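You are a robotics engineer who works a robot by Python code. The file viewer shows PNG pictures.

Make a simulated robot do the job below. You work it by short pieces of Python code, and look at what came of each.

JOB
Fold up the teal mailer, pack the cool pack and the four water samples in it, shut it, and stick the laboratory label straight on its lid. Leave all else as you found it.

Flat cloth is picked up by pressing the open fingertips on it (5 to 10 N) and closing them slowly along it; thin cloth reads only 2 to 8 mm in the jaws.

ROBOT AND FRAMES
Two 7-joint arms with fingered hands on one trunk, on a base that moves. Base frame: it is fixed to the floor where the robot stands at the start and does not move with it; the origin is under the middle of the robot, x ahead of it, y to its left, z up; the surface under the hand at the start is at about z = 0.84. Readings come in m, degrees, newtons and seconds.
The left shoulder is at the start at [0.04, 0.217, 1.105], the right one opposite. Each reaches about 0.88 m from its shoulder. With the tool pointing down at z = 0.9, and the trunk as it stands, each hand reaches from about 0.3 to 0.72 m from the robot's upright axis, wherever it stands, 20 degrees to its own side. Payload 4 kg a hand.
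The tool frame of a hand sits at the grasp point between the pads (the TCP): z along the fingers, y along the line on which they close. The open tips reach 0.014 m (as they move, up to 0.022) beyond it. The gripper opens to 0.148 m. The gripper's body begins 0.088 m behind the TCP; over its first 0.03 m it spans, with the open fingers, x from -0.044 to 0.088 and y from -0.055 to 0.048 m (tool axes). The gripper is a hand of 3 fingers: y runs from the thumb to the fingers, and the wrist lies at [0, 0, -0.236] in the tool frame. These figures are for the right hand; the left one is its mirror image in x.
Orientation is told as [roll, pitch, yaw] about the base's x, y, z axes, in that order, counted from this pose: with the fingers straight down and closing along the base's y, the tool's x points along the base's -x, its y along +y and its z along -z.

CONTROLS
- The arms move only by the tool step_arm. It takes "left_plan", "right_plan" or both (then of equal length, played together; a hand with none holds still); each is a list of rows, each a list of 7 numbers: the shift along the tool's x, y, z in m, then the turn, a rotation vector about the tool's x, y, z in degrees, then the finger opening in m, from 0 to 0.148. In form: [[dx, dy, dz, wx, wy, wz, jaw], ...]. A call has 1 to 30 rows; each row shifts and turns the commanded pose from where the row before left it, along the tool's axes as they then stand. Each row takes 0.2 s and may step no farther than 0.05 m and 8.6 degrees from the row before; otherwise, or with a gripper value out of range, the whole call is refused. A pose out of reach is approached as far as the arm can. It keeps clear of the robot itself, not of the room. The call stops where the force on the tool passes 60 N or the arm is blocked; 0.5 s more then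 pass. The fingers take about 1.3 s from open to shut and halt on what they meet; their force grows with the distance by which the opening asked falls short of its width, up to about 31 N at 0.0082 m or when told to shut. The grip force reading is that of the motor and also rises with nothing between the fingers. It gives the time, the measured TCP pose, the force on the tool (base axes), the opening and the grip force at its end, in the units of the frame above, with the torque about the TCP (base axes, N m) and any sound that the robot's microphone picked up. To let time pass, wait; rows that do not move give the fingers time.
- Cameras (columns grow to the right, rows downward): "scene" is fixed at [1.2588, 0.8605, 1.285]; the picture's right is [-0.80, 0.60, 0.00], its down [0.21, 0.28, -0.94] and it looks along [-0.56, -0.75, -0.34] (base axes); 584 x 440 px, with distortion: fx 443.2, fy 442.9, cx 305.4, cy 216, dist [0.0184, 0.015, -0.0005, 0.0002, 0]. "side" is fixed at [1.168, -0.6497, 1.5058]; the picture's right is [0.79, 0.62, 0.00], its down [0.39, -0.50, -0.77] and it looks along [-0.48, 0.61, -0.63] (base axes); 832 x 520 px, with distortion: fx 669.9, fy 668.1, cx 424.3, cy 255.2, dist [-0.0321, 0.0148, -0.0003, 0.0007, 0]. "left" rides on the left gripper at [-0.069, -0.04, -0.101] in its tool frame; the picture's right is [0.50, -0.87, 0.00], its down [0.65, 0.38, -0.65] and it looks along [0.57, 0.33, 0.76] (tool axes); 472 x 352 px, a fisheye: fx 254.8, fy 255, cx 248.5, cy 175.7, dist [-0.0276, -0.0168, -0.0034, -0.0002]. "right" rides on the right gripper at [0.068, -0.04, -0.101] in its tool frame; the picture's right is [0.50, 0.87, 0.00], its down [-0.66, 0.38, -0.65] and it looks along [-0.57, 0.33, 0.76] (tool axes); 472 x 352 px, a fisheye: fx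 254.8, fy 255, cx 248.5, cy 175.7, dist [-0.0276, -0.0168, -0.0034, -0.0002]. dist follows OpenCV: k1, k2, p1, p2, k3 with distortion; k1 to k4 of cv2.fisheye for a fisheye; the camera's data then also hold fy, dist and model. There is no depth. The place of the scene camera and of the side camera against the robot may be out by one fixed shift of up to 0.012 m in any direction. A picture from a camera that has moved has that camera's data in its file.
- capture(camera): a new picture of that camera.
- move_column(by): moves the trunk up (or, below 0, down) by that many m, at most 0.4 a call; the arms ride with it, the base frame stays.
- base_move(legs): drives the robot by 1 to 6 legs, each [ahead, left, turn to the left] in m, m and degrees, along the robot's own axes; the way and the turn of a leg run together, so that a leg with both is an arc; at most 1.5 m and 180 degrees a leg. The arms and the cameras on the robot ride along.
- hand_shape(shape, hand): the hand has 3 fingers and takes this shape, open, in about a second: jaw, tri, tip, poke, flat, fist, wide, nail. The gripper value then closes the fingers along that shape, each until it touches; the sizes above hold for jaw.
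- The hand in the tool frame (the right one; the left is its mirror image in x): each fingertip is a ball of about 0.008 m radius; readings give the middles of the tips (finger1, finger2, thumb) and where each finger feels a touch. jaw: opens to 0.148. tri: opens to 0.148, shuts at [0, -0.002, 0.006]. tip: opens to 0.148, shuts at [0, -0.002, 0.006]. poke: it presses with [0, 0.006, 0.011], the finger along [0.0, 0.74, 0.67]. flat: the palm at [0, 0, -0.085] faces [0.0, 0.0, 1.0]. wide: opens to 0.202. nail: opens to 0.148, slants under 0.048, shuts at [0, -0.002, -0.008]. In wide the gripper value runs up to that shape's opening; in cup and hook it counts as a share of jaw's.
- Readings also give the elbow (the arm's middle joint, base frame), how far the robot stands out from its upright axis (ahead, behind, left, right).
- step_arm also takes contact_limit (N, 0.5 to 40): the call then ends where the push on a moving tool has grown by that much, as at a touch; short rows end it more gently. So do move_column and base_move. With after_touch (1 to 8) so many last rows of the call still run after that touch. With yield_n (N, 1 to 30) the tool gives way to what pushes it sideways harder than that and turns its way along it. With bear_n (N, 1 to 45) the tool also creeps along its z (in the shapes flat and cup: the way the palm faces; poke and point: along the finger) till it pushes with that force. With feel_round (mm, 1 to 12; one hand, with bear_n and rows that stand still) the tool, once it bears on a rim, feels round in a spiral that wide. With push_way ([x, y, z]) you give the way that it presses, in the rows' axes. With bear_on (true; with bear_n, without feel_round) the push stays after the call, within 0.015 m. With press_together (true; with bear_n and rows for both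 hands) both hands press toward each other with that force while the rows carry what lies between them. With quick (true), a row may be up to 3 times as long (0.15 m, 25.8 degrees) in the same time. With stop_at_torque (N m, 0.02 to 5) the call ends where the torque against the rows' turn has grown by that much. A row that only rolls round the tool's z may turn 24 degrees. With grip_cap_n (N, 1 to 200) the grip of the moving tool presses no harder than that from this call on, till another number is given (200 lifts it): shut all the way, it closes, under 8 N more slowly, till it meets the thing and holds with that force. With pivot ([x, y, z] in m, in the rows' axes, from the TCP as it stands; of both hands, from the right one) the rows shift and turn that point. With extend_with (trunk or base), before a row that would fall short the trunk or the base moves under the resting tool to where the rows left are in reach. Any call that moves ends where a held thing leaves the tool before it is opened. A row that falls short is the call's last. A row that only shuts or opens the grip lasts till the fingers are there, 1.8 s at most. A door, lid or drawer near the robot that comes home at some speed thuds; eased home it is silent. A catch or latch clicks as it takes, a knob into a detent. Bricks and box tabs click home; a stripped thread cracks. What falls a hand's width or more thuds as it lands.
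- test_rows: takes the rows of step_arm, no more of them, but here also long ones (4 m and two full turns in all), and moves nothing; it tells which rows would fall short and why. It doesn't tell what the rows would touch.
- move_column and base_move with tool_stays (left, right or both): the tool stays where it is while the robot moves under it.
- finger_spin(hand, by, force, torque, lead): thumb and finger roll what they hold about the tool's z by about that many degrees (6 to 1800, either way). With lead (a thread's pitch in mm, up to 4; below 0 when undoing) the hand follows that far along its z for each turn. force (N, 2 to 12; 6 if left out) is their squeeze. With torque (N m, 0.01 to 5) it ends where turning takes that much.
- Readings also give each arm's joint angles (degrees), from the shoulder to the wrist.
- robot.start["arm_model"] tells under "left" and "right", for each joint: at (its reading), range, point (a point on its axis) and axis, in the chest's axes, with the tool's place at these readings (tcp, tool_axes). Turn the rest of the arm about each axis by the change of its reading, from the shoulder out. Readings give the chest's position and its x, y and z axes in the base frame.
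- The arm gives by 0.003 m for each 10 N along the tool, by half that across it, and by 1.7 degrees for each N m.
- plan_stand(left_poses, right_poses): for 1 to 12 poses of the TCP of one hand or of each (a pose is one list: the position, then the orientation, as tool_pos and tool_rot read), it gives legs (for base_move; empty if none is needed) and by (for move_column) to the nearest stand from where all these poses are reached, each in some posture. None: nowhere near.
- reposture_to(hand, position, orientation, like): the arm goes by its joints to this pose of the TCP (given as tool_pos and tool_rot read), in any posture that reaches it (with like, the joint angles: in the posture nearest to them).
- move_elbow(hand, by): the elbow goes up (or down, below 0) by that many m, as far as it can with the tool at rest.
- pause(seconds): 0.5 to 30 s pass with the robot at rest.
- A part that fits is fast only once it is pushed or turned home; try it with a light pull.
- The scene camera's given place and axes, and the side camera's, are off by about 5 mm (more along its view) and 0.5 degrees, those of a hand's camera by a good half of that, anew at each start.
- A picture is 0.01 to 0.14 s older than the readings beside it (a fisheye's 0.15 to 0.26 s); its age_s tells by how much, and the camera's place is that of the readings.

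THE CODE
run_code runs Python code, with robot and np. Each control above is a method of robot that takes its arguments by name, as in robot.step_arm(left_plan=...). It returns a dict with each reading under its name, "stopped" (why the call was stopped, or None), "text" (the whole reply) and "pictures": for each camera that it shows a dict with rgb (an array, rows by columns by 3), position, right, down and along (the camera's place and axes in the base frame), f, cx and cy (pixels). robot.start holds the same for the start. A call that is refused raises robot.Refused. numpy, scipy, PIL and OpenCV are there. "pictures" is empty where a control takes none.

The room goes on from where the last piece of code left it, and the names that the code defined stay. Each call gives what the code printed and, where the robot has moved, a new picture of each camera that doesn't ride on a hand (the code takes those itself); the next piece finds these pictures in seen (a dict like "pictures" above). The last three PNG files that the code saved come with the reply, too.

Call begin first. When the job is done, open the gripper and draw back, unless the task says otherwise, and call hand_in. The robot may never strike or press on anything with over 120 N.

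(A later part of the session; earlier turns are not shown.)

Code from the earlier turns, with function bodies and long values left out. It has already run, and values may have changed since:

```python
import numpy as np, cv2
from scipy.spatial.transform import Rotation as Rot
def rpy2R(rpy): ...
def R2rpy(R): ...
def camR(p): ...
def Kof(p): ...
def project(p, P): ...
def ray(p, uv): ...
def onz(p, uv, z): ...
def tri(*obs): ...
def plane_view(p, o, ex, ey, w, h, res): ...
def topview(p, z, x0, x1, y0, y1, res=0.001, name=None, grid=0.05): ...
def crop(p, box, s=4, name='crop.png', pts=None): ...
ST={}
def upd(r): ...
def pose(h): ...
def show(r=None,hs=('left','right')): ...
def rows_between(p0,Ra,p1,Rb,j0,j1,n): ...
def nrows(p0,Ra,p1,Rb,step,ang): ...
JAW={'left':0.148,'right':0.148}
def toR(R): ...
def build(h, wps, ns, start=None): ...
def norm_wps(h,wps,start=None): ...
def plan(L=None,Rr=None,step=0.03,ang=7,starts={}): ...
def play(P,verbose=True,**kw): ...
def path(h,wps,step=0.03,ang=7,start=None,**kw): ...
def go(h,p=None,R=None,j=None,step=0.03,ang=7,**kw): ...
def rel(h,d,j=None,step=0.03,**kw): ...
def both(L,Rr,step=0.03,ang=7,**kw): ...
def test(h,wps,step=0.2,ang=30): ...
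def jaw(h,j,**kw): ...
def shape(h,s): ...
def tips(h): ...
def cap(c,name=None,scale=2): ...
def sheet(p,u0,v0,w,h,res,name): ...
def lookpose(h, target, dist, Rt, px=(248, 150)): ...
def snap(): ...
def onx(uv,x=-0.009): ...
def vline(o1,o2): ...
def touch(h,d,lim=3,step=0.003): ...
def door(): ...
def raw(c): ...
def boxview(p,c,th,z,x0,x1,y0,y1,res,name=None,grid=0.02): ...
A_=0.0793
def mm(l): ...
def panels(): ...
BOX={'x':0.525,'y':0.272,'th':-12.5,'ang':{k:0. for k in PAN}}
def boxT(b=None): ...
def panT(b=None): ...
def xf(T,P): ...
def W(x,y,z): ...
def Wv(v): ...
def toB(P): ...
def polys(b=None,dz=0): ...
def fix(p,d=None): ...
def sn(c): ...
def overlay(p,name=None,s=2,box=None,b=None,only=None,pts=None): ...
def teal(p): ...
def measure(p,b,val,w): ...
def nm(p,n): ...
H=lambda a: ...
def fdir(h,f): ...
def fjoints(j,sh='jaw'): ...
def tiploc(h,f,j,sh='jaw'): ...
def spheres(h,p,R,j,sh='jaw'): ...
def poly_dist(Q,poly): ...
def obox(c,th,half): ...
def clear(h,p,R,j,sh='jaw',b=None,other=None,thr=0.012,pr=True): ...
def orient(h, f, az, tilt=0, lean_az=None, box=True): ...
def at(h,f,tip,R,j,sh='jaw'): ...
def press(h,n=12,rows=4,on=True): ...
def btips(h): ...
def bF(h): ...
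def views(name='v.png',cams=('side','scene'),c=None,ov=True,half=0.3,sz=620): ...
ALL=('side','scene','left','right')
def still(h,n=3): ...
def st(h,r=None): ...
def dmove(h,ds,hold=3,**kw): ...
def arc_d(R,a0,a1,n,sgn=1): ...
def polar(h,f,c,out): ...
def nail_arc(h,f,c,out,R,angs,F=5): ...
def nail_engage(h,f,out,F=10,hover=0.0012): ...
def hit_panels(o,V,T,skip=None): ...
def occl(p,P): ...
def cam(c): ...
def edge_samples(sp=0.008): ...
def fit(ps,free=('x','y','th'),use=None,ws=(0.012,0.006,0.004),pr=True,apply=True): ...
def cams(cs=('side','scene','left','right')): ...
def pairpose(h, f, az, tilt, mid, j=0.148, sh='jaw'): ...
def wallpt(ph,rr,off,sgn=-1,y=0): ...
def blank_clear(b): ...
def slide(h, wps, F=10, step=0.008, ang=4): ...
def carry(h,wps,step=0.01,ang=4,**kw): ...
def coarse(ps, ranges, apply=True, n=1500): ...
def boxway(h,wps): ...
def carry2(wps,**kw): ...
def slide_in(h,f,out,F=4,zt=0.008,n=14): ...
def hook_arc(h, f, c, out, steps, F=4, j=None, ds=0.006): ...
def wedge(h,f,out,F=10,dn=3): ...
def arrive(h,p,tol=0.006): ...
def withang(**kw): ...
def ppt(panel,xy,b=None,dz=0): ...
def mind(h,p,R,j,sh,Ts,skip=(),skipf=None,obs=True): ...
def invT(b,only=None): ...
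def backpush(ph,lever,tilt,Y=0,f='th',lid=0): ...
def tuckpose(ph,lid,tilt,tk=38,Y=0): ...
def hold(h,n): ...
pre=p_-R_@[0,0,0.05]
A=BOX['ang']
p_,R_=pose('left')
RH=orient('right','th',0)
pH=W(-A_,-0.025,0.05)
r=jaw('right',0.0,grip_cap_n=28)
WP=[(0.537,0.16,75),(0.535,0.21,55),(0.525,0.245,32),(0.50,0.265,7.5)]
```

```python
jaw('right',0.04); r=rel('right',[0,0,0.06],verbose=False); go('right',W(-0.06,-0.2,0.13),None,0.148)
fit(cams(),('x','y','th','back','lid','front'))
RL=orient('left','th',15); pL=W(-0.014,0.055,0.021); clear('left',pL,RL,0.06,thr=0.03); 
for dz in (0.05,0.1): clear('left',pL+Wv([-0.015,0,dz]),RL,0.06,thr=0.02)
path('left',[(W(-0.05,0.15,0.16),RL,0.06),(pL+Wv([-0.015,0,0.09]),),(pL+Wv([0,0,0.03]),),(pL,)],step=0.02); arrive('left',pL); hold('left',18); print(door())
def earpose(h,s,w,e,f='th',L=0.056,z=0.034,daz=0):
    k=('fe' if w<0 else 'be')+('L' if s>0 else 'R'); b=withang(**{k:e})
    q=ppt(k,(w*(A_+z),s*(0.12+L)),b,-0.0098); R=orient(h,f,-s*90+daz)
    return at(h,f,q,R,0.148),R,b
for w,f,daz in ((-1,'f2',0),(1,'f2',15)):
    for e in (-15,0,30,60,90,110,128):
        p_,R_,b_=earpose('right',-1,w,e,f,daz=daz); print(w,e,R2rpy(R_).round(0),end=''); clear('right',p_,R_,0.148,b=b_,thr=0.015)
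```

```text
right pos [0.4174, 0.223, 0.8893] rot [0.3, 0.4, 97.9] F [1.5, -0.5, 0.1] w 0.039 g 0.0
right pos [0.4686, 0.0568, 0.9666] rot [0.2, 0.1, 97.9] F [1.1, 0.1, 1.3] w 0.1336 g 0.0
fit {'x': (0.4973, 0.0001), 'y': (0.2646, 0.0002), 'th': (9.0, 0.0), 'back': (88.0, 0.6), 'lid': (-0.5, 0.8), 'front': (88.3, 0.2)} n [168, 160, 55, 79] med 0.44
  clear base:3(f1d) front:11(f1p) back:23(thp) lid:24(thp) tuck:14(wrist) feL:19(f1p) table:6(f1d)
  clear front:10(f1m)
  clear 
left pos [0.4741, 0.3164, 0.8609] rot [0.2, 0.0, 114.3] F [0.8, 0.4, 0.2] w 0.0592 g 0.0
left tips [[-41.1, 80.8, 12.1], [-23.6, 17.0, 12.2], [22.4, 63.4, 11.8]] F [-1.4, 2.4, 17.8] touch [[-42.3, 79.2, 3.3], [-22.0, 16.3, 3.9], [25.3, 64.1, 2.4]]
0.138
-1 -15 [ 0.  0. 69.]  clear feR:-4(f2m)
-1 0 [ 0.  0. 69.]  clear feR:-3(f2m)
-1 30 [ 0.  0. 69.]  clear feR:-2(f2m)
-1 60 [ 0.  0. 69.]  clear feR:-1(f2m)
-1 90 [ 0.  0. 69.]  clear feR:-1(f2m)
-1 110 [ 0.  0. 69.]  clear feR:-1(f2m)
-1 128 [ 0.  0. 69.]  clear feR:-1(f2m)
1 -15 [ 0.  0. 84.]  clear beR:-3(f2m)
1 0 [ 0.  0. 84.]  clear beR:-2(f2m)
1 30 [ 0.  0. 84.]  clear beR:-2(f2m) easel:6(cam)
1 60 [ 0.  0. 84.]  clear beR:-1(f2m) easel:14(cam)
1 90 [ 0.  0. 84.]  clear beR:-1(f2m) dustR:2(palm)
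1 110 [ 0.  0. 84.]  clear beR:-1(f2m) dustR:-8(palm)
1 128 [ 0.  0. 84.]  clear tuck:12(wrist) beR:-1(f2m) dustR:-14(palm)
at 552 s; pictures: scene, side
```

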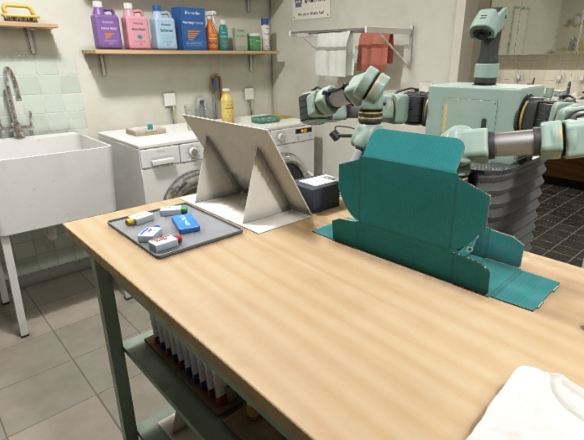

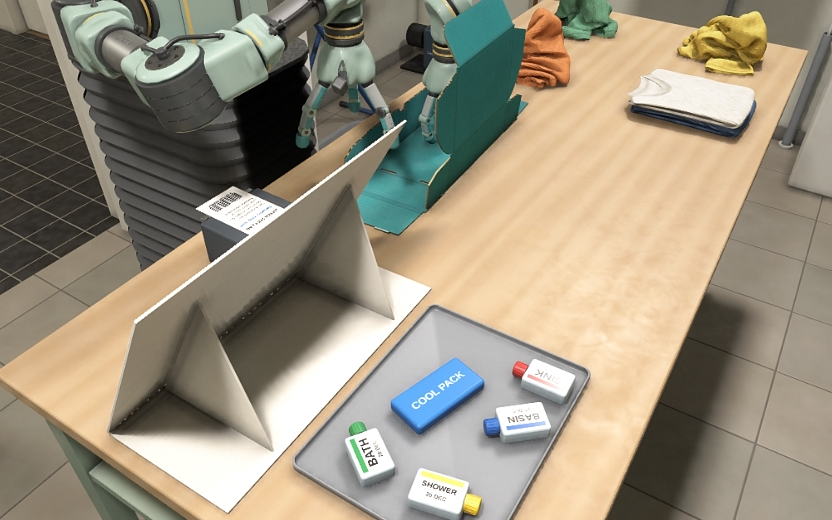

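```python
def fold_ear(h,s,w,f,dazf,emax,e0=-20,cs=None,back=75):
    k=('fe' if w<0 else 'be')+('L' if s>0 else 'R')
    es=list(np.linspace(e0,emax,int((emax-e0)/15)+2))
    r=path(h,[earpose(h,s,w,e,f,daz=dazf(e))[:2] for e in es[1:]],step=0.008,ang=4,verbose=False,contact_limit=9); st(h,r)
    b0=withang(); BOX['ang'][k]=emax; fit(cams(cs or ('side','scene','left','right')),(k,))
    r=path(h,[earpose(h,s,w,e,f,daz=dazf(e))[:2] for e in np.linspace(emax,back,5)[1:]],step=0.01,ang=4,verbose=False); st(h,r)
    BOX['ang'][k]=90; return k
p_,R_,b_=earpose('right',-1,-1,-20,'f2')
path('right',[(p_+[0,0,0.09],R_,0.148),(p_,)]); arrive('right',p_)
fold_ear('right',-1,-1,'f2',lambda e:0,127)
rel('right',Wv([0,-0.03,0]),verbose=False)
fit(cams(),('x','y','th','feR','front'))
views(cams=ALL,c=W(0,-0.1,0.04),half=0.22)
dz=lambda e:np.interp(e,[30,128],[0,-14])
for e in (-20,0,30,60,90,110,128):
    p_,R_,b_=earpose('right',-1,1,e,'f1',daz=dz(e)); print(e,R2rpy(R_).round(0),end=''); clear('right',p_,R_,0.148,b=b_,thr=0.03)
```

```text
left_touch [[-0.0328, 0.0185, 0.0151], [0.0333, 0.0178, 0.0149], [0.0011, -0.0417, 0.0149]]
right pos [0.4301, -0.0011, 0.8805] rot [-0.1, -0.1, 69.0] F [-0.1, 0.6, 0.1] w 0.1468 g 0.0
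right tips [[-100.1, -216.3, 36.5], [-28.4, -93.6, 36.1], [41.9, -216.3, 36.2]] F [-0.1, -1.3, 0.5] touch [None, [-32.9, -85.4, 39.5], None]
fit {'feR': (127.0, 30.0)} n [130, 139, 3, 36] med 0.59
right tips [[-102.4, -266.2, 38.0], [-30.5, -143.7, 38.1], [39.6, -266.4, 37.1]] F [0.1, 0.4, -0.1] touch None
fit {'x': (0.4975, 0.0001), 'y': (0.2641, 0.0002), 'th': (9.0, 0.1), 'feR': (90.0, 30.0), 'front': (86.0, 0.3)} n [136, 134, 3, 39] med 0.47
-20 [  0.   0. -51.]  clear beR:-4(f1m) inR:27(thd) dustR:30(palm) table:26(f1d)
0 [  0.   0. -51.]  clear beR:-3(f1m) sideR:25(f1d) dustR:29(f1p) table:26(f1d)
30 [  0.   0. -51.]  clear beR:-2(f1m) sideR:24(f1d) table:27(f1d)
60 [  0.   0. -55.]  clear beR:-1(f1m) sideR:25(f1d) inR:25(thd) table:28(f1d)
90 [  0.   0. -60.]  clear base:26(f1d) feR:23(f1d) beR:-1(f1m) sideR:26(f1d) inR:26(thd) dustR:30(palm) table:29(f1d)
110 [  0.   0. -62.]  clear base:26(f1d) feR:22(f1m) beR:-0(f1d) sideR:28(f1d) spR:28(thd) inR:26(f2d) dustR:27(palm) table:29(f1d)
128 [  0.   0. -65.]  clear base:25(f1d) tuck:28(wrist) beR:-1(f1d) sideR:25(thd) spR:25(thd) inR:25(f2d) dustR:24(palm) table:28(f1d)
at 565 s; pictures: scene, side, v.png
```

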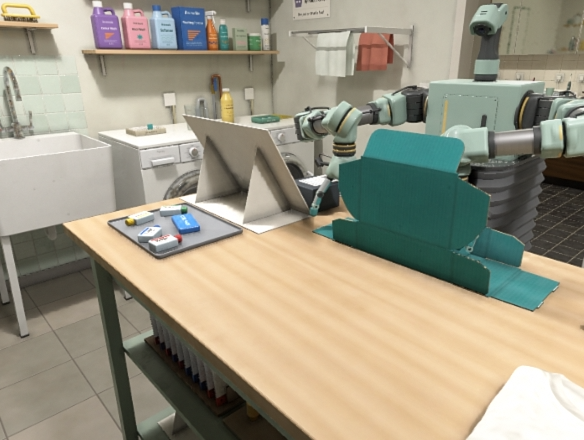

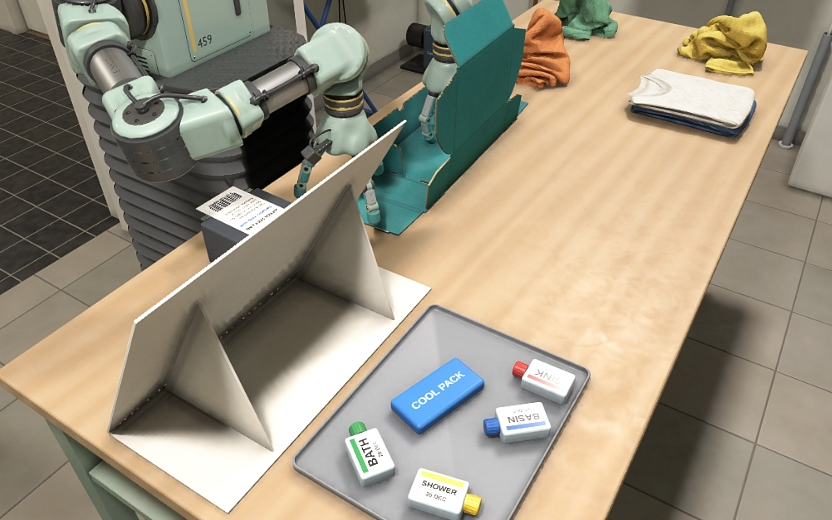

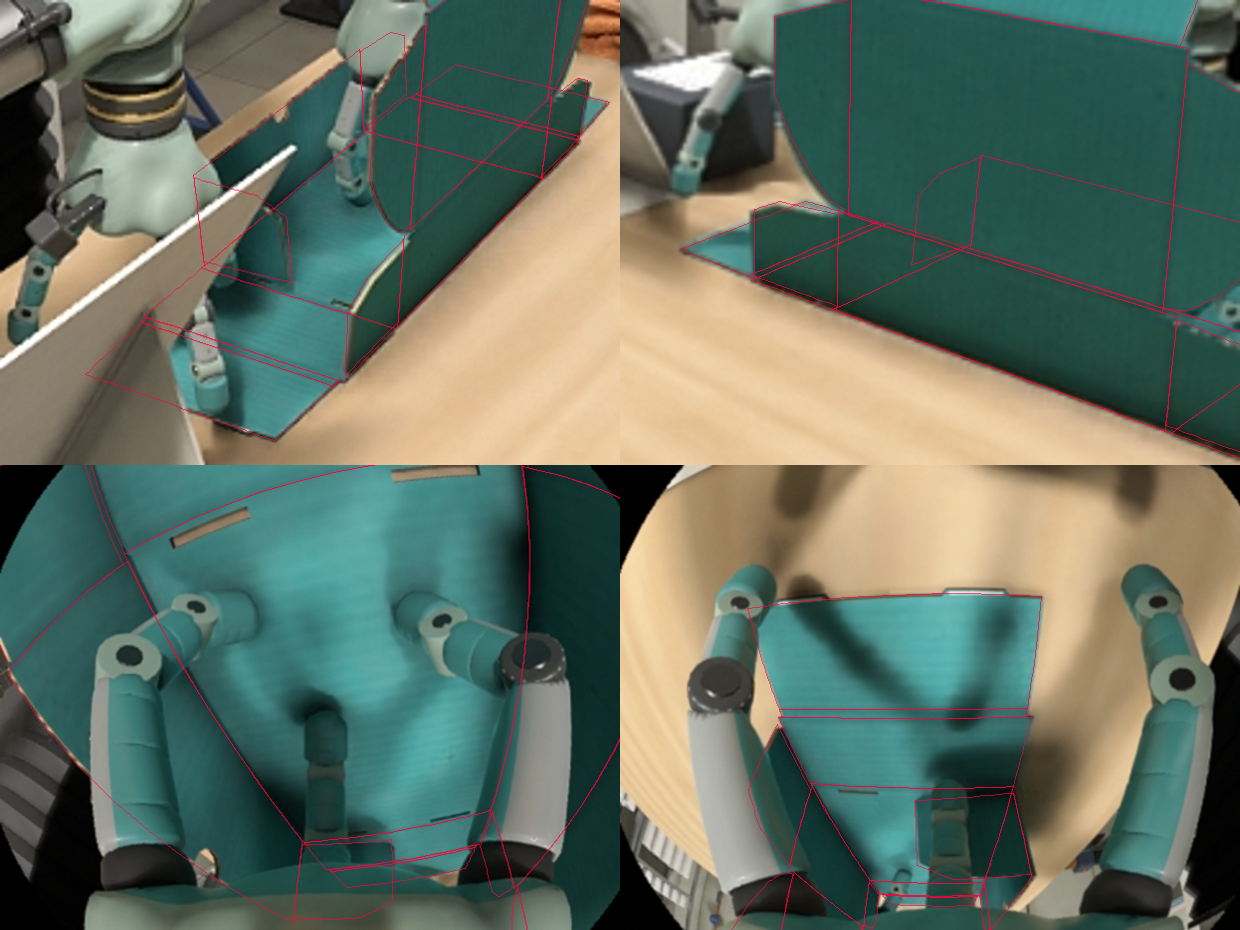

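```python
def route_check(h,wps,j=None,sh='jaw',b=None,n=5,thr=0.006,ignore=()):
    w=norm_wps(h,wps); p,R=pose(h); j0=JAW[h]; worst={}
    for p1,R1,j1 in w:
        rv=Rot.from_matrix(R.T@R1).as_rotvec()
        for t in np.linspace(0,1,n+1)[1:]:
            o=clear(h,p+(p1-p)*t,R@Rot.from_rotvec(rv*t).as_matrix(),j0+(j1-j0)*t,sh,b=b,pr=False)
            for k,v in o.items():
                if k not in worst or v[0]<worst[k][0]: worst[k]=v
        p,R,j0=p1,R1,j1
    print('  route',' '.join('%s:%.0f(%s)'%(k,v[0]*1000,v[1]) for k,v in worst.items() if v[0]<0.025))
    bad=[k for k,v in worst.items() if v[0]<thr and k not in ignore]
    if bad: raise RuntimeError('route too tight: %s'%bad)
def safe(h,wps,sh=None,thr=0.004,ignore=(),**kw):
    route_check(h,wps,sh=sh or ST[h+'_shape'],thr=thr,ignore=ignore); r=path(h,wps,verbose=False,**kw)
    if r['stopped']: print('STOP',r['stopped'])
    arrive(h,norm_wps(h,wps)[-1][0]); return r
p_,R_,b_=earpose('right',-1,1,-20,'f1')
T_=lambda x,y,z,R=R_,f='f1',h='right':(at(h,f,W(x,y,z),R,0.148),R)
wps=[(pose('right')[0]+[0,0,0.06],),T_(-0.02,-0.19,0.09),T_(0.04,-0.195,0.09),T_(0.108,-0.195,0.09),T_(0.11,-0.18,0.05),(p_,R_)]
test('right',wps+[earpose('right',-1,1,e,'f1',daz=dz(e))[:2] for e in (60,128)],ang=60)
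safe('right',wps,ang=8); print(ST['right_elbow'])
fold_ear('right',-1,1,'f1',dz,128)
rel('right',Wv([-0.01,-0.03,0]),verbose=False)
fit(cams(),('x','y','th','back','front'))
views(cams=ALL,c=W(0,-0.1,0.04),half=0.22)
```

```text
right test: every row is in reach
right fingertips at the last pose, as now bent (base frame): [[0.543, 0.176, 0.875], [0.603, 0.047, 0.876], [0.462, 0.06, 0.876]]
  route beR:16(f1m) dustR:21(f1m) disp:17(thd)
[0.4402, -0.1572, 1.0827]
right tips [[31.0, -92.7, 37.1], [69.4, -229.5, 36.0], [-67.6, -194.8, 36.4]] F [-0.3, -1.6, 0.0] touch [[36.4, -87.8, 39.4], None, None]
fit {'beR': (128.0, 30.0)} n [125, 161, 2, 43] med 0.36
right tips [[28.6, -144.8, 39.4], [85.2, -274.1, 38.1], [-55.3, -258.1, 37.6]] F [-0.6, -0.6, 0.4] touch None
fit {'x': (0.4976, 0.0001), 'y': (0.2638, 0.0002), 'th': (9.2, 0.0), 'back': (88.9, 0.1), 'front': (86.3, 0.4)} n [140, 172, 2, 36] med 0.26
at 581 s; pictures: scene, side, v.png
```

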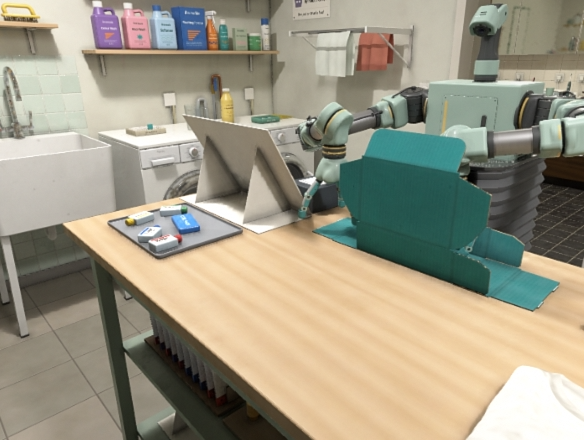

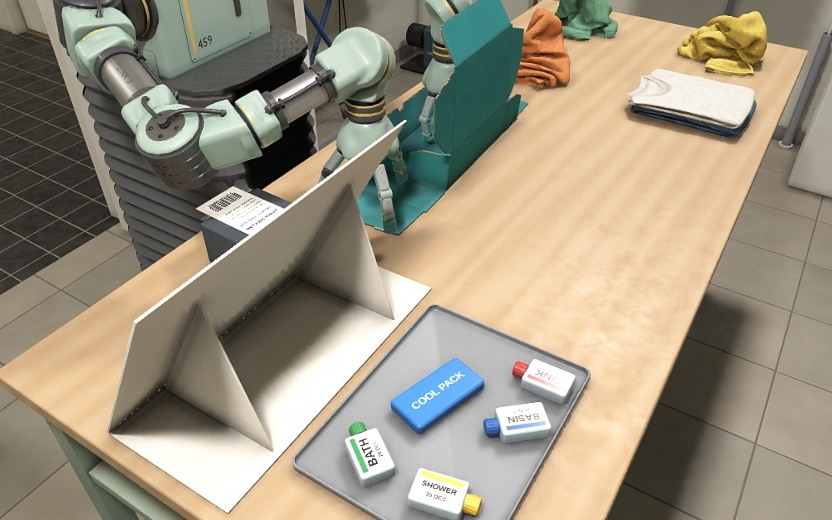

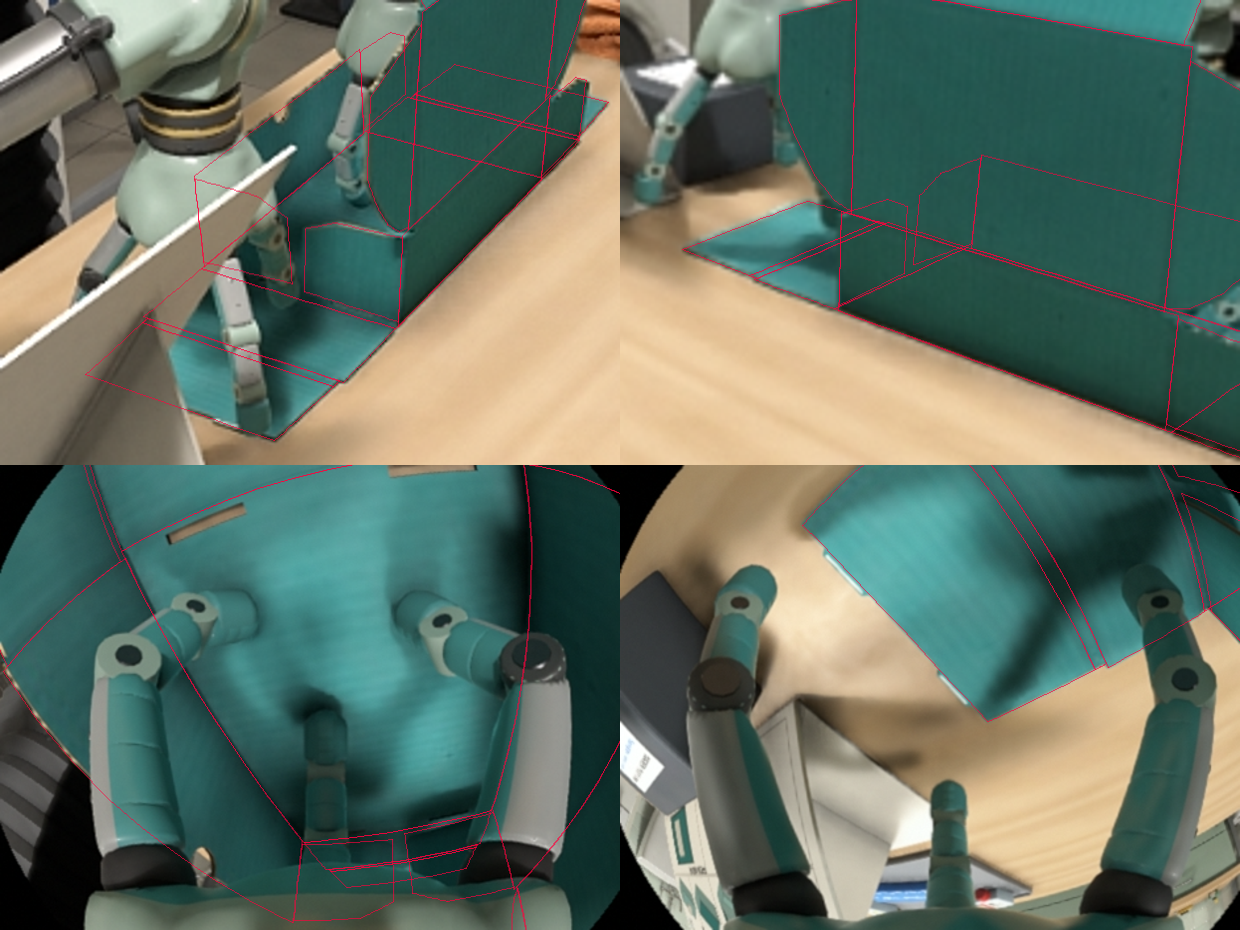

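```python
safe('left',[(pose('left')[0]+Wv([0,0,0.03]),),(W(-0.03,0.07,0.12),),(W(-0.05,0.2,0.13),None,0.148)],thr=-0.004)
RH=orient('right','th',-15); pH=W(-0.014,-0.035,0.021); clear('right',pH,RH,0.06,thr=0.03)
safe('right',[(W(-0.03,-0.25,0.13),None,0.06),(W(-0.06,-0.22,0.13),orient('right','th',-90)),(W(-0.06,-0.15,0.13),RH),(pH+Wv([-0.015,0,0.10]),),(pH+Wv([0,0,0.03]),),(pH,)],ang=8,step=0.025,thr=0.002); hold('right',16)
fit(cams(),('x','y','th','back','front'))
p_,R_,b_=earpose('left',1,-1,-20,'f2'); print(R2rpy(R_))
for e in (0,60,128): q=earpose('left',1,-1,e,'f2'); clear('left',q[0],q[1],0.148,b=q[2],thr=0.03)
safe('left',[(p_+[0,0,0.09],R_,0.148),(p_,)]); print(door())
fold_ear('left',1,-1,'f2',lambda e:0,127)
rel('left',Wv([0,0.03,0]),verbose=False)
fit(cams(),('x','y','th','front'))
views(cams=ALL,c=W(0,0.1,0.04),half=0.22)
```

```text
route base:6(thd) front:13(f1p) back:22(thp) lid:22(thp) tuck:4(wrist) feL:21(f1p) table:9(thd)
Traceback (most recent call last):
  File "code65", line 2, in <module>
    safe('left',[(pose('left')[0]+Wv([0,0,0.03]),),(W(-0.03,0.07,0.12),),(W(-0.05,0.2,0.13),None,0.148)],thr=-0.004)
    ~~~~^^^^^^^^^^^^^^^^^^^^^^^^^^^^^^^^^^^^^^^^^^^^^^^^^^^^^^^^^^^^^^^^^^^^^^^^^^^^^^^^^^^^^^^^^^^^^^^^^^^^^^^^^^^^
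  File "code64", line 17, in safe
    arrive(h,norm_wps(h,wps)[-1][0]); return r
    ~~~~~~^^^^^^^^^^^^^^^^^^^^^^^^^^
  File "code43", line 4, in arrive
    if e>tol: raise RuntimeError('%s hand is %.3f m off its target'%(h,e))
              ^^^^^^^^^^^^^^^^^^^^^^^^^^^^^^^^^^^^^^^^^^^^^^^^^^^^^^^^^^^^
RuntimeError: left hand is 0.008 m off its target
at 583 s; pictures: scene, side
```

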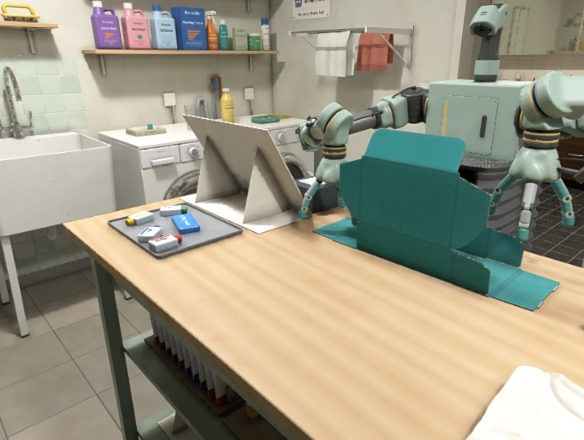

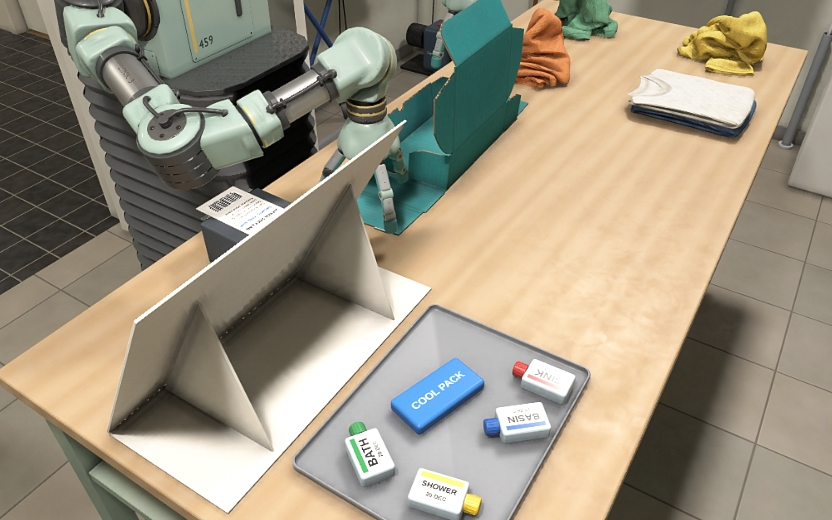

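```python
def safe(h,wps,sh=None,thr=0.004,ignore=(),**kw):
    tgt=norm_wps(h,wps)[-1]
    route_check(h,wps,sh=sh or ST[h+'_shape'],thr=thr,ignore=ignore); r=path(h,wps,verbose=False,**kw)
    if r['stopped']: raise RuntimeError('STOP '+r['stopped'])
    e=np.linalg.norm(pose(h)[0]-tgt[0]); ea=np.degrees(Rot.from_matrix(pose(h)[1].T@tgt[1]).magnitude())
    if (0.0025<e or ea>1) and e<0.016: r=go(h,tgt[0],tgt[1],verbose=False)
    arrive(h,tgt[0]); return r
def unpress(h,dz=0.012): 
    p,R=pose(h); go(h,p+[0,0,dz+0.006],verbose=False); go(h,p+[0,0,dz],R,verbose=False)
RH=orient('right','th',-15); pH=W(-0.014,-0.035,0.021); clear('right',pH,RH,0.06,thr=0.03)
safe('right',[(W(-0.0,-0.25,0.13),None,0.06),(W(-0.06,-0.22,0.13),orient('right','th',-90)),(W(-0.06,-0.15,0.13),RH),(pH+Wv([-0.02,0,0.10]),),(pH+Wv([-0.005,0,0.04]),),(pH,)],ang=8,step=0.025,thr=0.002); hold('right',16)
fit(cams(),('x','y','th','back','front'))
p_,R_,b_=earpose('left',1,-1,-20,'f2'); print(R2rpy(R_))
for e in (0,60,128): q=earpose('left',1,-1,e,'f2'); clear('left',q[0],q[1],0.148,b=q[2],thr=0.03)
safe('left',[(p_+[0,0,0.09],R_,0.148),(p_,)]); print(door())
fold_ear('left',1,-1,'f2',lambda e:0,127)
rel('left',Wv([0,0.03,0]),verbose=False)
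fit(cams(),('x','y','th','front'))
views(cams=ALL,c=W(0,0.1,0.04),half=0.22)
```

```text
clear base:3(f1d) front:13(f1p) back:22(thp) lid:23(thp) tuck:9(wrist) feR:29(f1p) table:6(f1d)
  route base:3(f1d) front:12(f1p) back:22(thp) lid:23(thp) tuck:8(wrist) table:6(f1d)
right tips [[-42.0, -62.8, 12.3], [-24.2, 0.8, 12.0], [22.0, -45.7, 12.0]] F [-0.1, -0.3, 16.5] touch [[-40.3, -63.1, 2.4], [-26.1, 0.3, 2.8], [25.0, -47.4, 2.7]]
fit {'x': (0.4977, 0.0001), 'y': (0.2641, 0.0002), 'th': (9.1, 0.1), 'back': (89.0, 0.1), 'front': (87.0, 0.3)} n [148, 183, 34, 1] med 0.41
[  0.       0.     129.0531]
  clear feL:-3(f2m) sideL:25(f2d) table:26(f1d)
  clear feL:-1(f2m) sideL:26(f2d) inL:26(thd) table:29(f1d)
  clear base:26(f2d) feL:-1(f2d) spL:28(thd) inL:26(thd) table:29(f1d) other:49(f2m/f2p)
  route feL:15(f2m)
0.095
left tips [[-102.7, 216.8, 38.6], [-32.4, 94.0, 38.8], [38.6, 217.4, 39.4]] F [0.4, 1.2, -0.3] touch [None, [-37.4, 87.0, 38.7], None]
fit {'feL': (127.0, 30.0)} n [144, 188, 32] med 0.39
left tips [[-98.6, 267.3, 38.2], [-28.4, 144.4, 39.1], [42.7, 267.8, 37.8]] F [-0.2, -0.9, -0.1] touch None
fit {'x': (0.4976, 0.0001), 'y': (0.2639, 0.0002), 'th': (9.1, 0.0), 'front': (87.1, 0.3)} n [144, 183, 35] med 0.28
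at 606 s; pictures: scene, side, v.png
```

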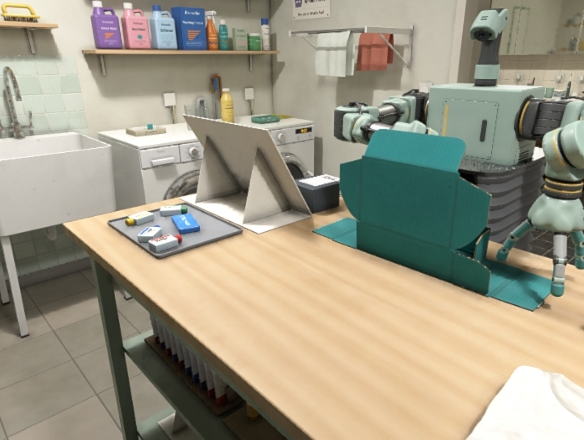

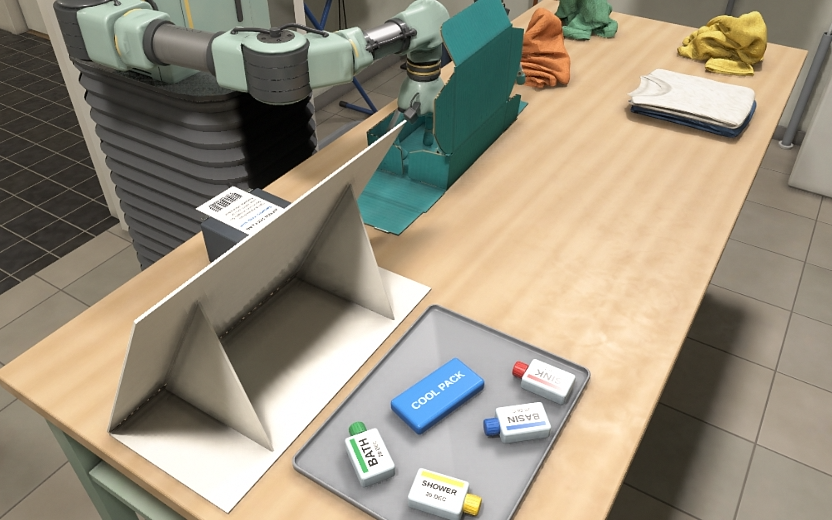

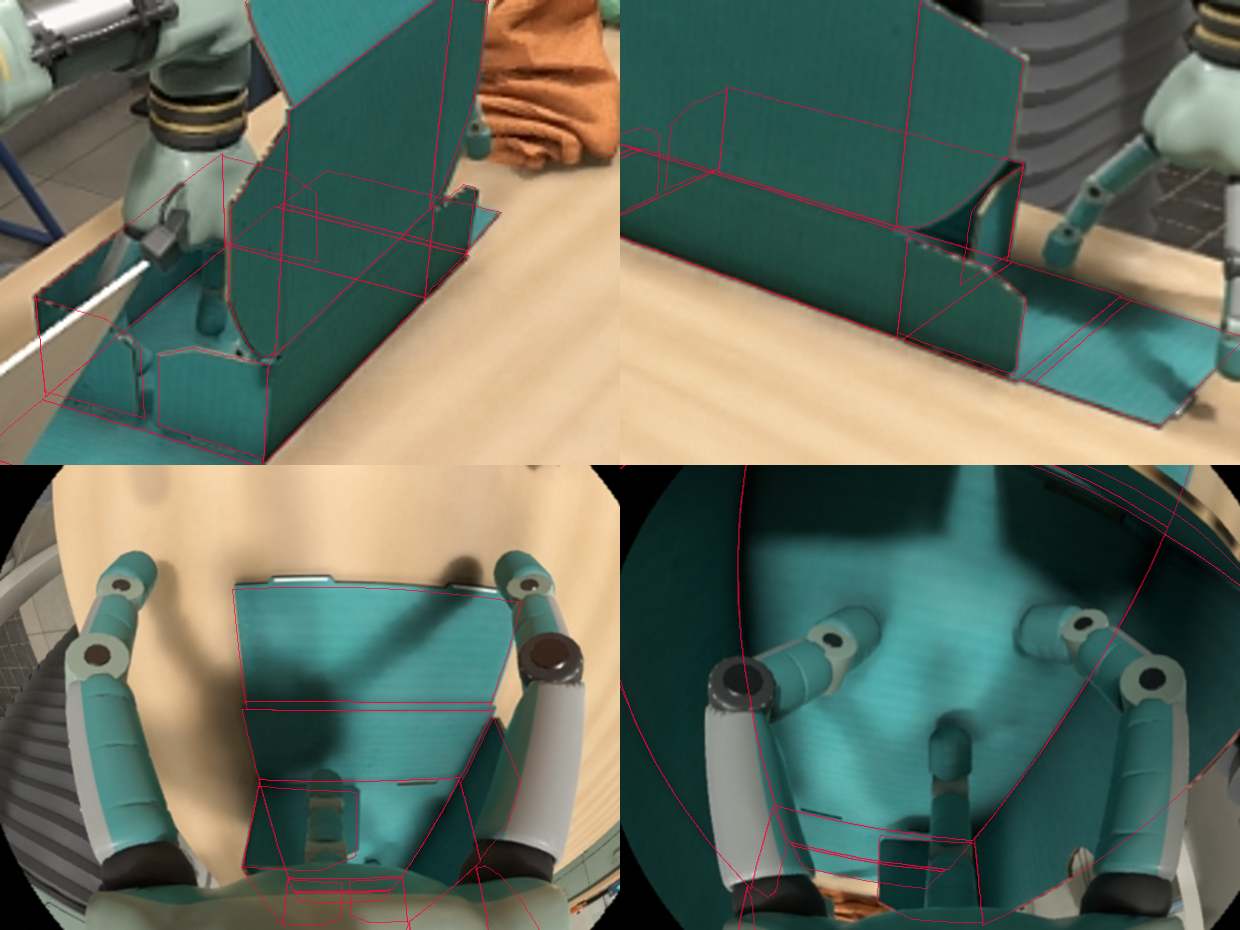

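```python
BOX['ang']['feL']=86
dzl=lambda e:np.interp(e,[30,128],[0,14])
p_,R_,b_=earpose('left',1,1,-20,'f1'); print(R2rpy(R_))
T_=lambda x,y,z,R=R_,f='f1',h='left':(at(h,f,W(x,y,z),R,0.148),R)
wps=[(pose('left')[0]+[0.01,-0.01,0.08],),T_(0.0,0.17,0.11),T_(0.04,0.195,0.09),T_(0.108,0.195,0.09),T_(0.11,0.18,0.05),(p_,R_)]
r=test('left',wps+[earpose('left',1,1,e,'f1',daz=dzl(e))[:2] for e in (60,128)],ang=60)
if 'every row' in r['text']:
    safe('left',wps,ang=8); print(door())
    fold_ear('left',1,1,'f1',dzl,130)
    rel('left',Wv([-0.01,0.03,0]),verbose=False)
    fit(cams(),('x','y','th','back','front'))
    views(cams=ALL,c=W(0,0.1,0.04),half=0.22)
```

```text
[   0.        0.     -110.8905]
left test: every row is in reach
left fingertips at the last pose, as now bent (base frame): [[0.513, 0.361, 0.874], [0.53, 0.502, 0.874], [0.4, 0.447, 0.874]]
  route beL:16(f1m) dustL:21(f1m) orange:22(thd)
0.136
left tips [[28.1, 91.6, 36.3], [68.0, 227.3, 35.9], [-70.2, 193.1, 36.2]] F [-0.4, 1.1, 0.5] touch [[35.1, 85.0, 30.5], None, None]
fit {'beL': (130.0, 30.0)} n [75, 124, 34] med 0.61
left tips [[27.6, 144.9, 36.7], [84.7, 274.3, 36.4], [-56.8, 258.2, 36.8]] F [1.3, -0.6, -0.4] touch None
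fit {'x': (0.4976, 0.0002), 'y': (0.2637, 0.0002), 'th': (9.2, 0.1), 'back': (86.0, 0.1), 'front': (86.8, 0.4)} n [83, 126, 14, 1] med 0.44
at 622 s; pictures: scene, side, v.png
```

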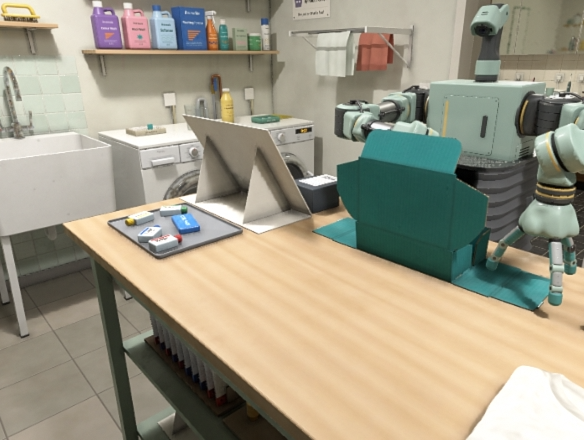

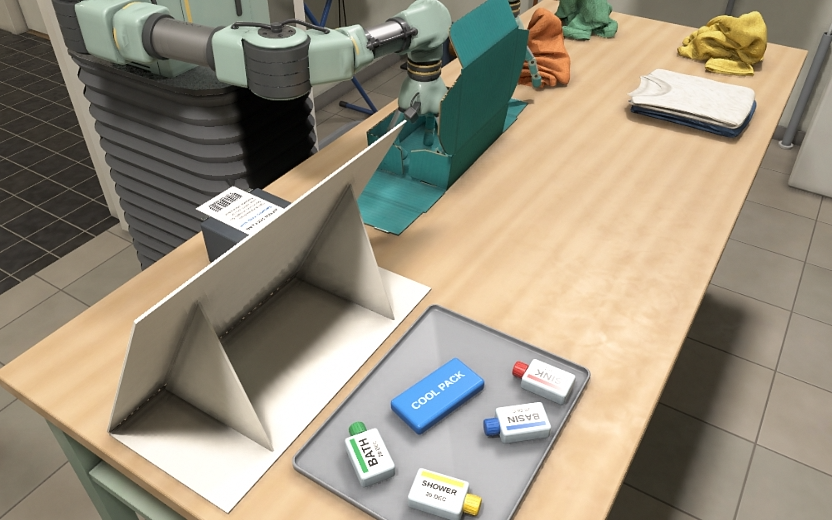

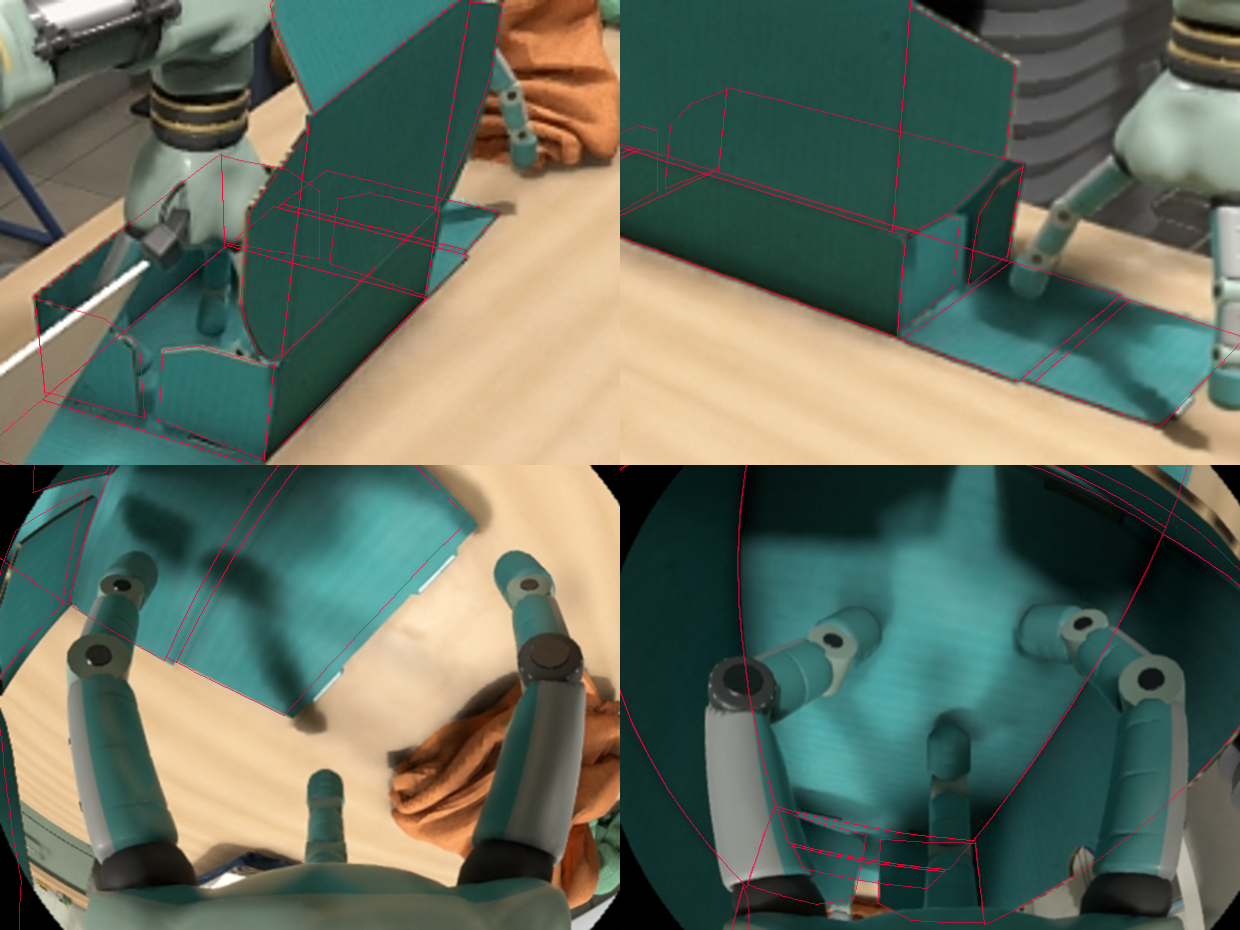

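```python
unpress('right',0.02)
safe('right',[(W(-0.03,-0.05,0.12),),(W(-0.05,-0.22,0.13),orient('right','th',-90),0.06)],thr=0.0,ang=8)
RL=orient('left','th',15); pL=W(-0.014,0.052,0.021); clear('left',pL,RL,0.06,thr=0.03)
safe('left',[(pose('left')[0]+[0,0,0.09],None,0.06),(W(-0.05,0.16,0.14),orient('left','th',95)),(W(-0.05,0.1,0.14),RL),(pL+Wv([-0.02,0,0.10]),),(pL+Wv([-0.005,0,0.04]),),(pL,)],ang=8,step=0.025,thr=0.002); hold('left',25); print(door())
shape('right','nail'); j=0.04
Rr=orient('right','th',-90,5.5); pt=at('right','th',W(0,-0.286,0.014),Rr,j,'nail')
safe('right',[(pt+[0,0,0.06],Rr,j),(pt,)],thr=0.002); still('right')
fit(cams(),('x','y','th','back','front'))
ok=wedge('right','th',[0,-1,0],F=7)
if ok: ok=nail_arc('right','th',[0,-0.2,0.0015],[0,-1,0],0.075,[0,7,15,24,34,45,57,70,82,92],F=9)
print(ok)
BOX['ang'].update(spR=45,inR=45)
views(cams=ALL,c=W(0,-0.15,0.04),half=0.22)
```

```text
route front:19(f1m) tuck:21(wrist)
  clear base:3(f1d) front:12(f1p) back:25(thp) lid:27(thp) tuck:23(wrist) feL:13(f1p) table:6(f1d)
  route base:3(f1d) front:12(f1p) tuck:22(wrist) feL:13(f1p) table:6(f1d)
left tips [[-33.9, 72.3, 12.9], [-20.7, 24.3, 13.4], [19.6, 59.9, 12.6]] F [0.4, 1.9, 24.5] touch [[-34.9, 69.6, 4.2], [-22.3, 26.3, 3.3], [21.1, 59.9, 3.6]]
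0.138
  route inR:6(f1d) table:5(thd) easel:18(thp)
fit {'x': (0.4971, 0.0002), 'y': (0.2644, 0.0002), 'th': (9.1, 0.1), 'back': (85.8, 0.1), 'front': (88.0, 0.3)} n [87, 121, 8, 51] med 0.58
right tips [[-23.0, -242.6, 13.7], [24.3, -242.7, 12.1], [1.5, -284.0, 8.7]] F [-0.7, -0.3, 4.4] touch [[-20.6, -248.4, 5.0], [23.7, -248.6, 3.9], [0.6, -285.2, 2.0]]
right tips [[-22.8, -240.5, 13.1], [24.3, -240.9, 12.7], [0.7, -283.2, 8.6]] F [0.5, -1.3, 2.8] touch [[-20.9, -248.1, 3.2], [24.8, -246.8, 4.1], [1.7, -283.4, 1.4]]
right tips [[-22.0, -239.6, 12.6], [25.1, -240.0, 12.2], [1.5, -282.2, 8.1]] F [0.1, -2.4, 2.5] touch [[-20.9, -245.8, 4.6], None, [1.8, -282.4, 1.1]]
right tips [[-23.6, -237.7, 12.1], [24.4, -237.2, 11.3], [0.8, -279.5, 7.2]] F [0.2, -0.9, 2.2] touch [[-21.8, -242.7, 3.5], None, [1.2, -277.6, 1.1]]
right tips [[-22.7, -237.2, 12.6], [26.1, -237.1, 13.0], [1.2, -279.9, 8.4]] F [-1.2, -3.0, 2.5] touch [None, None, [1.1, -275.6, 3.5]]
right tips [[-23.3, -234.9, 12.3], [25.5, -234.9, 12.7], [0.6, -277.6, 8.1]] F [-0.0, -5.8, 2.0] touch [None, None, [0.7, -273.6, 1.8]]
right tips [[-23.3, -234.7, 12.3], [25.5, -234.7, 12.7], [0.2, -277.7, 8.0]] F [-0.6, -9.5, 2.7] touch [None, None, [0.3, -272.8, 1.8]]
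right tips [[-22.7, -235.9, 20.6], [26.1, -235.9, 21.0], [1.5, -278.8, 15.7]] F [-0.4, -10.8, 0.6] touch [None, None, [1.0, -273.1, 8.5]]
    polar [ 0.08   10.2435]
right tips [[-23.6, -236.3, 32.0], [25.2, -236.4, 32.4], [-0.0, -277.3, 29.2]] F [0.2, -10.4, 2.2] touch [None, None, [-0.2, -271.7, 23.2]]
    polar [ 0.0821 19.7238]
right tips [[-22.7, -232.1, 43.0], [26.1, -232.2, 43.4], [0.8, -273.6, 38.8]] F [0.5, -9.2, 2.8] touch [None, None, [-0.1, -266.7, 31.9]]
    polar [ 0.0825 26.8626]
right tips [[-23.1, -225.8, 56.0], [25.7, -225.9, 56.3], [0.6, -267.2, 52.3]] F [1.4, -8.1, 3.5] touch [None, None, [1.3, -261.6, 44.3]]
    polar [ 0.0842 37.0735]
right tips [[-22.4, -216.2, 65.9], [26.4, -216.3, 66.3], [1.2, -257.2, 63.2]] F [0.4, -7.7, 5.1] touch [None, None, [1.8, -251.6, 55.6]]
    polar [ 0.0841 47.1847]
right tips [[-23.1, -200.3, 77.6], [25.7, -200.3, 78.0], [1.1, -241.6, 72.7]] F [-0.3, -4.7, 4.6] touch [None, None, [0.6, -235.2, 67.1]]
    polar [ 0.0824 59.7078]
right tips [[-22.5, -184.7, 83.7], [26.3, -184.5, 84.2], [1.6, -225.9, 81.0]] F [1.3, -3.4, 7.0] touch [None, None, [0.0, -220.0, 73.0]]
    polar [ 0.0836 71.9229]
right tips [[-22.7, -168.6, 86.5], [26.1, -168.5, 87.0], [1.4, -211.0, 82.4]] F [0.6, -1.1, 7.1] touch [None, None, [0.0, -204.8, 75.5]]
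    polar [ 0.0816 82.2604]
right tips [[-22.9, -154.0, 84.9], [25.9, -153.8, 85.3], [1.7, -194.2, 80.9]] F [1.7, -0.3, 7.9] touch [None, None, [-3.6, -189.9, 73.8]]
    polar [ 0.0796 94.1719]
True
at 665 s; pictures: scene, side, v.png
```

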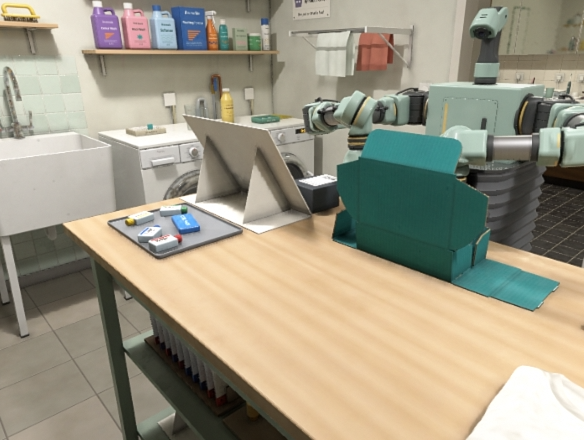

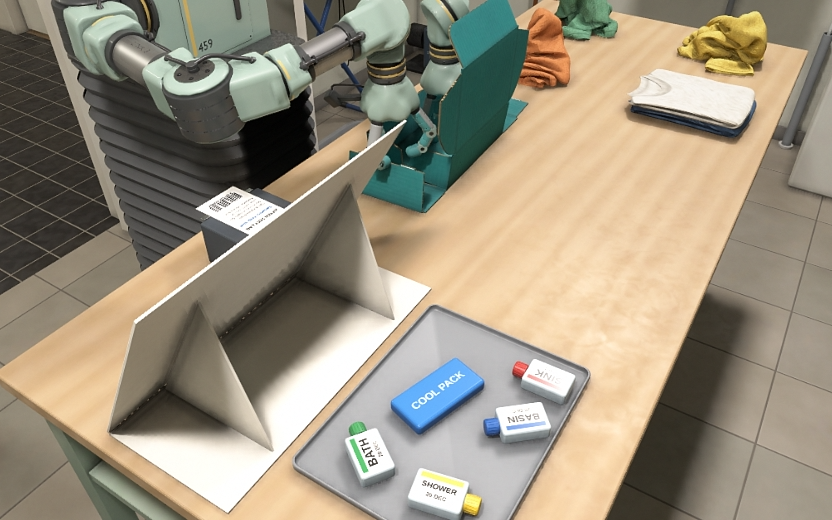

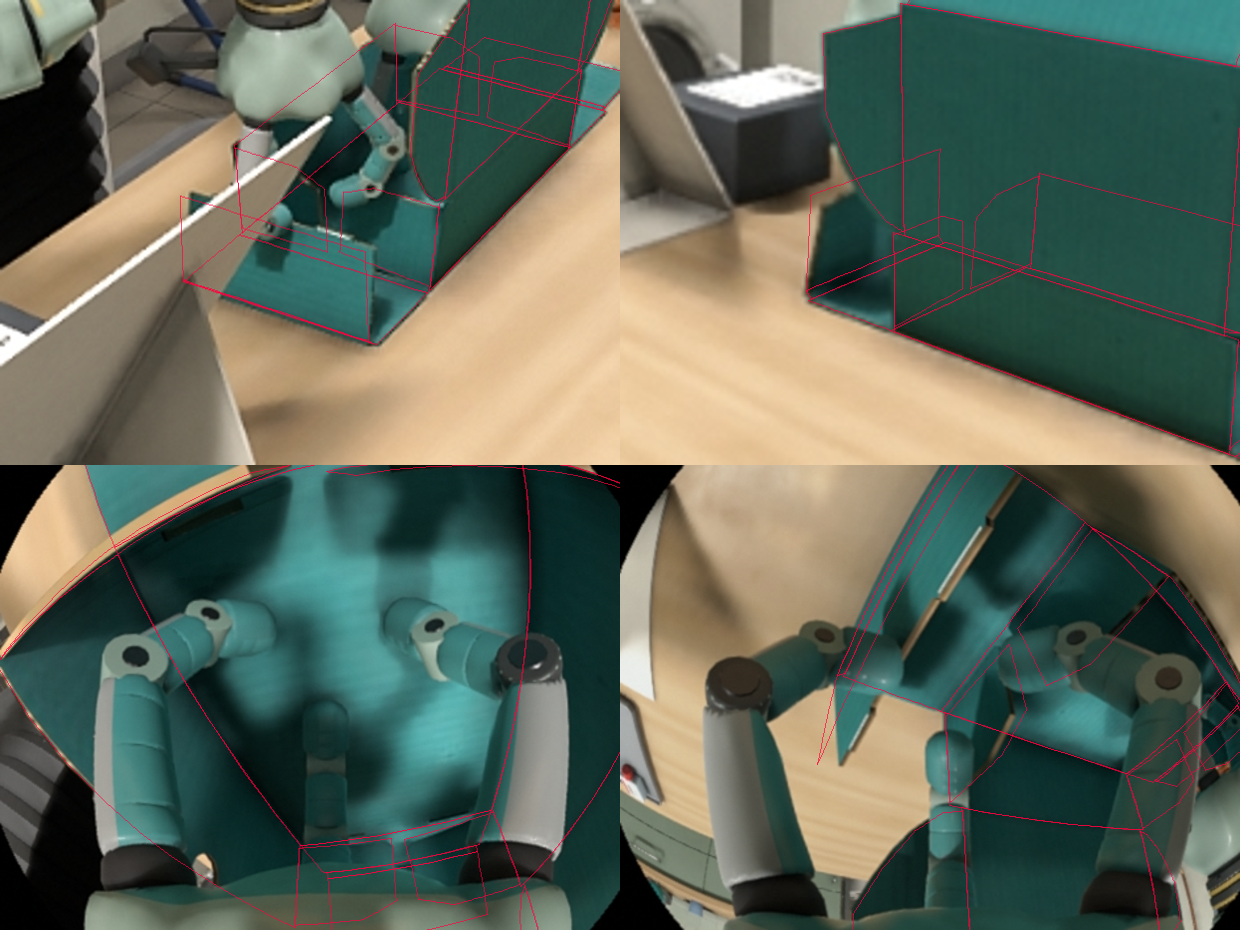

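```python
dmove('right',[[0,-0.004,0.0012]]*4+[[0,-0.007,0]]*4+[[0,-0.004,0.006]]*3)
shape('right','jaw'); jaw('right',0.05)
BOX['ang'].update(spR=28,inR=28)
ps=cams(); coarse(ps[:2]+ps[3:],{'inR':25}); fit(ps,('inR','sideR'))
views(cams=ALL,c=W(0,-0.15,0.04),half=0.22)
```

```text
right tips [[-22.9, -210.0, 102.9], [25.9, -209.8, 103.4], [1.6, -251.5, 98.5]] F [-1.0, 0.5, -0.2] touch None
   left_touch [[-0.0228, 0.0178, 0.0112], [0.0209, 0.0168, 0.0116], [-0.0011, -0.0367, 0.0127]]
right pos [0.5337, 0.0444, 0.9328] rot [5.5, -0.2, 9.0] F [-0.1, -1.1, 0.9] w 0.0491 g 0.0
coarse {'inR': 33.254}
fit {'inR': (35.1, 0.5), 'sideR': (-1.0, 0.3)} n [67, 110, 7, 85] med 0.64
at 671 s; pictures: scene, side, v.png
```

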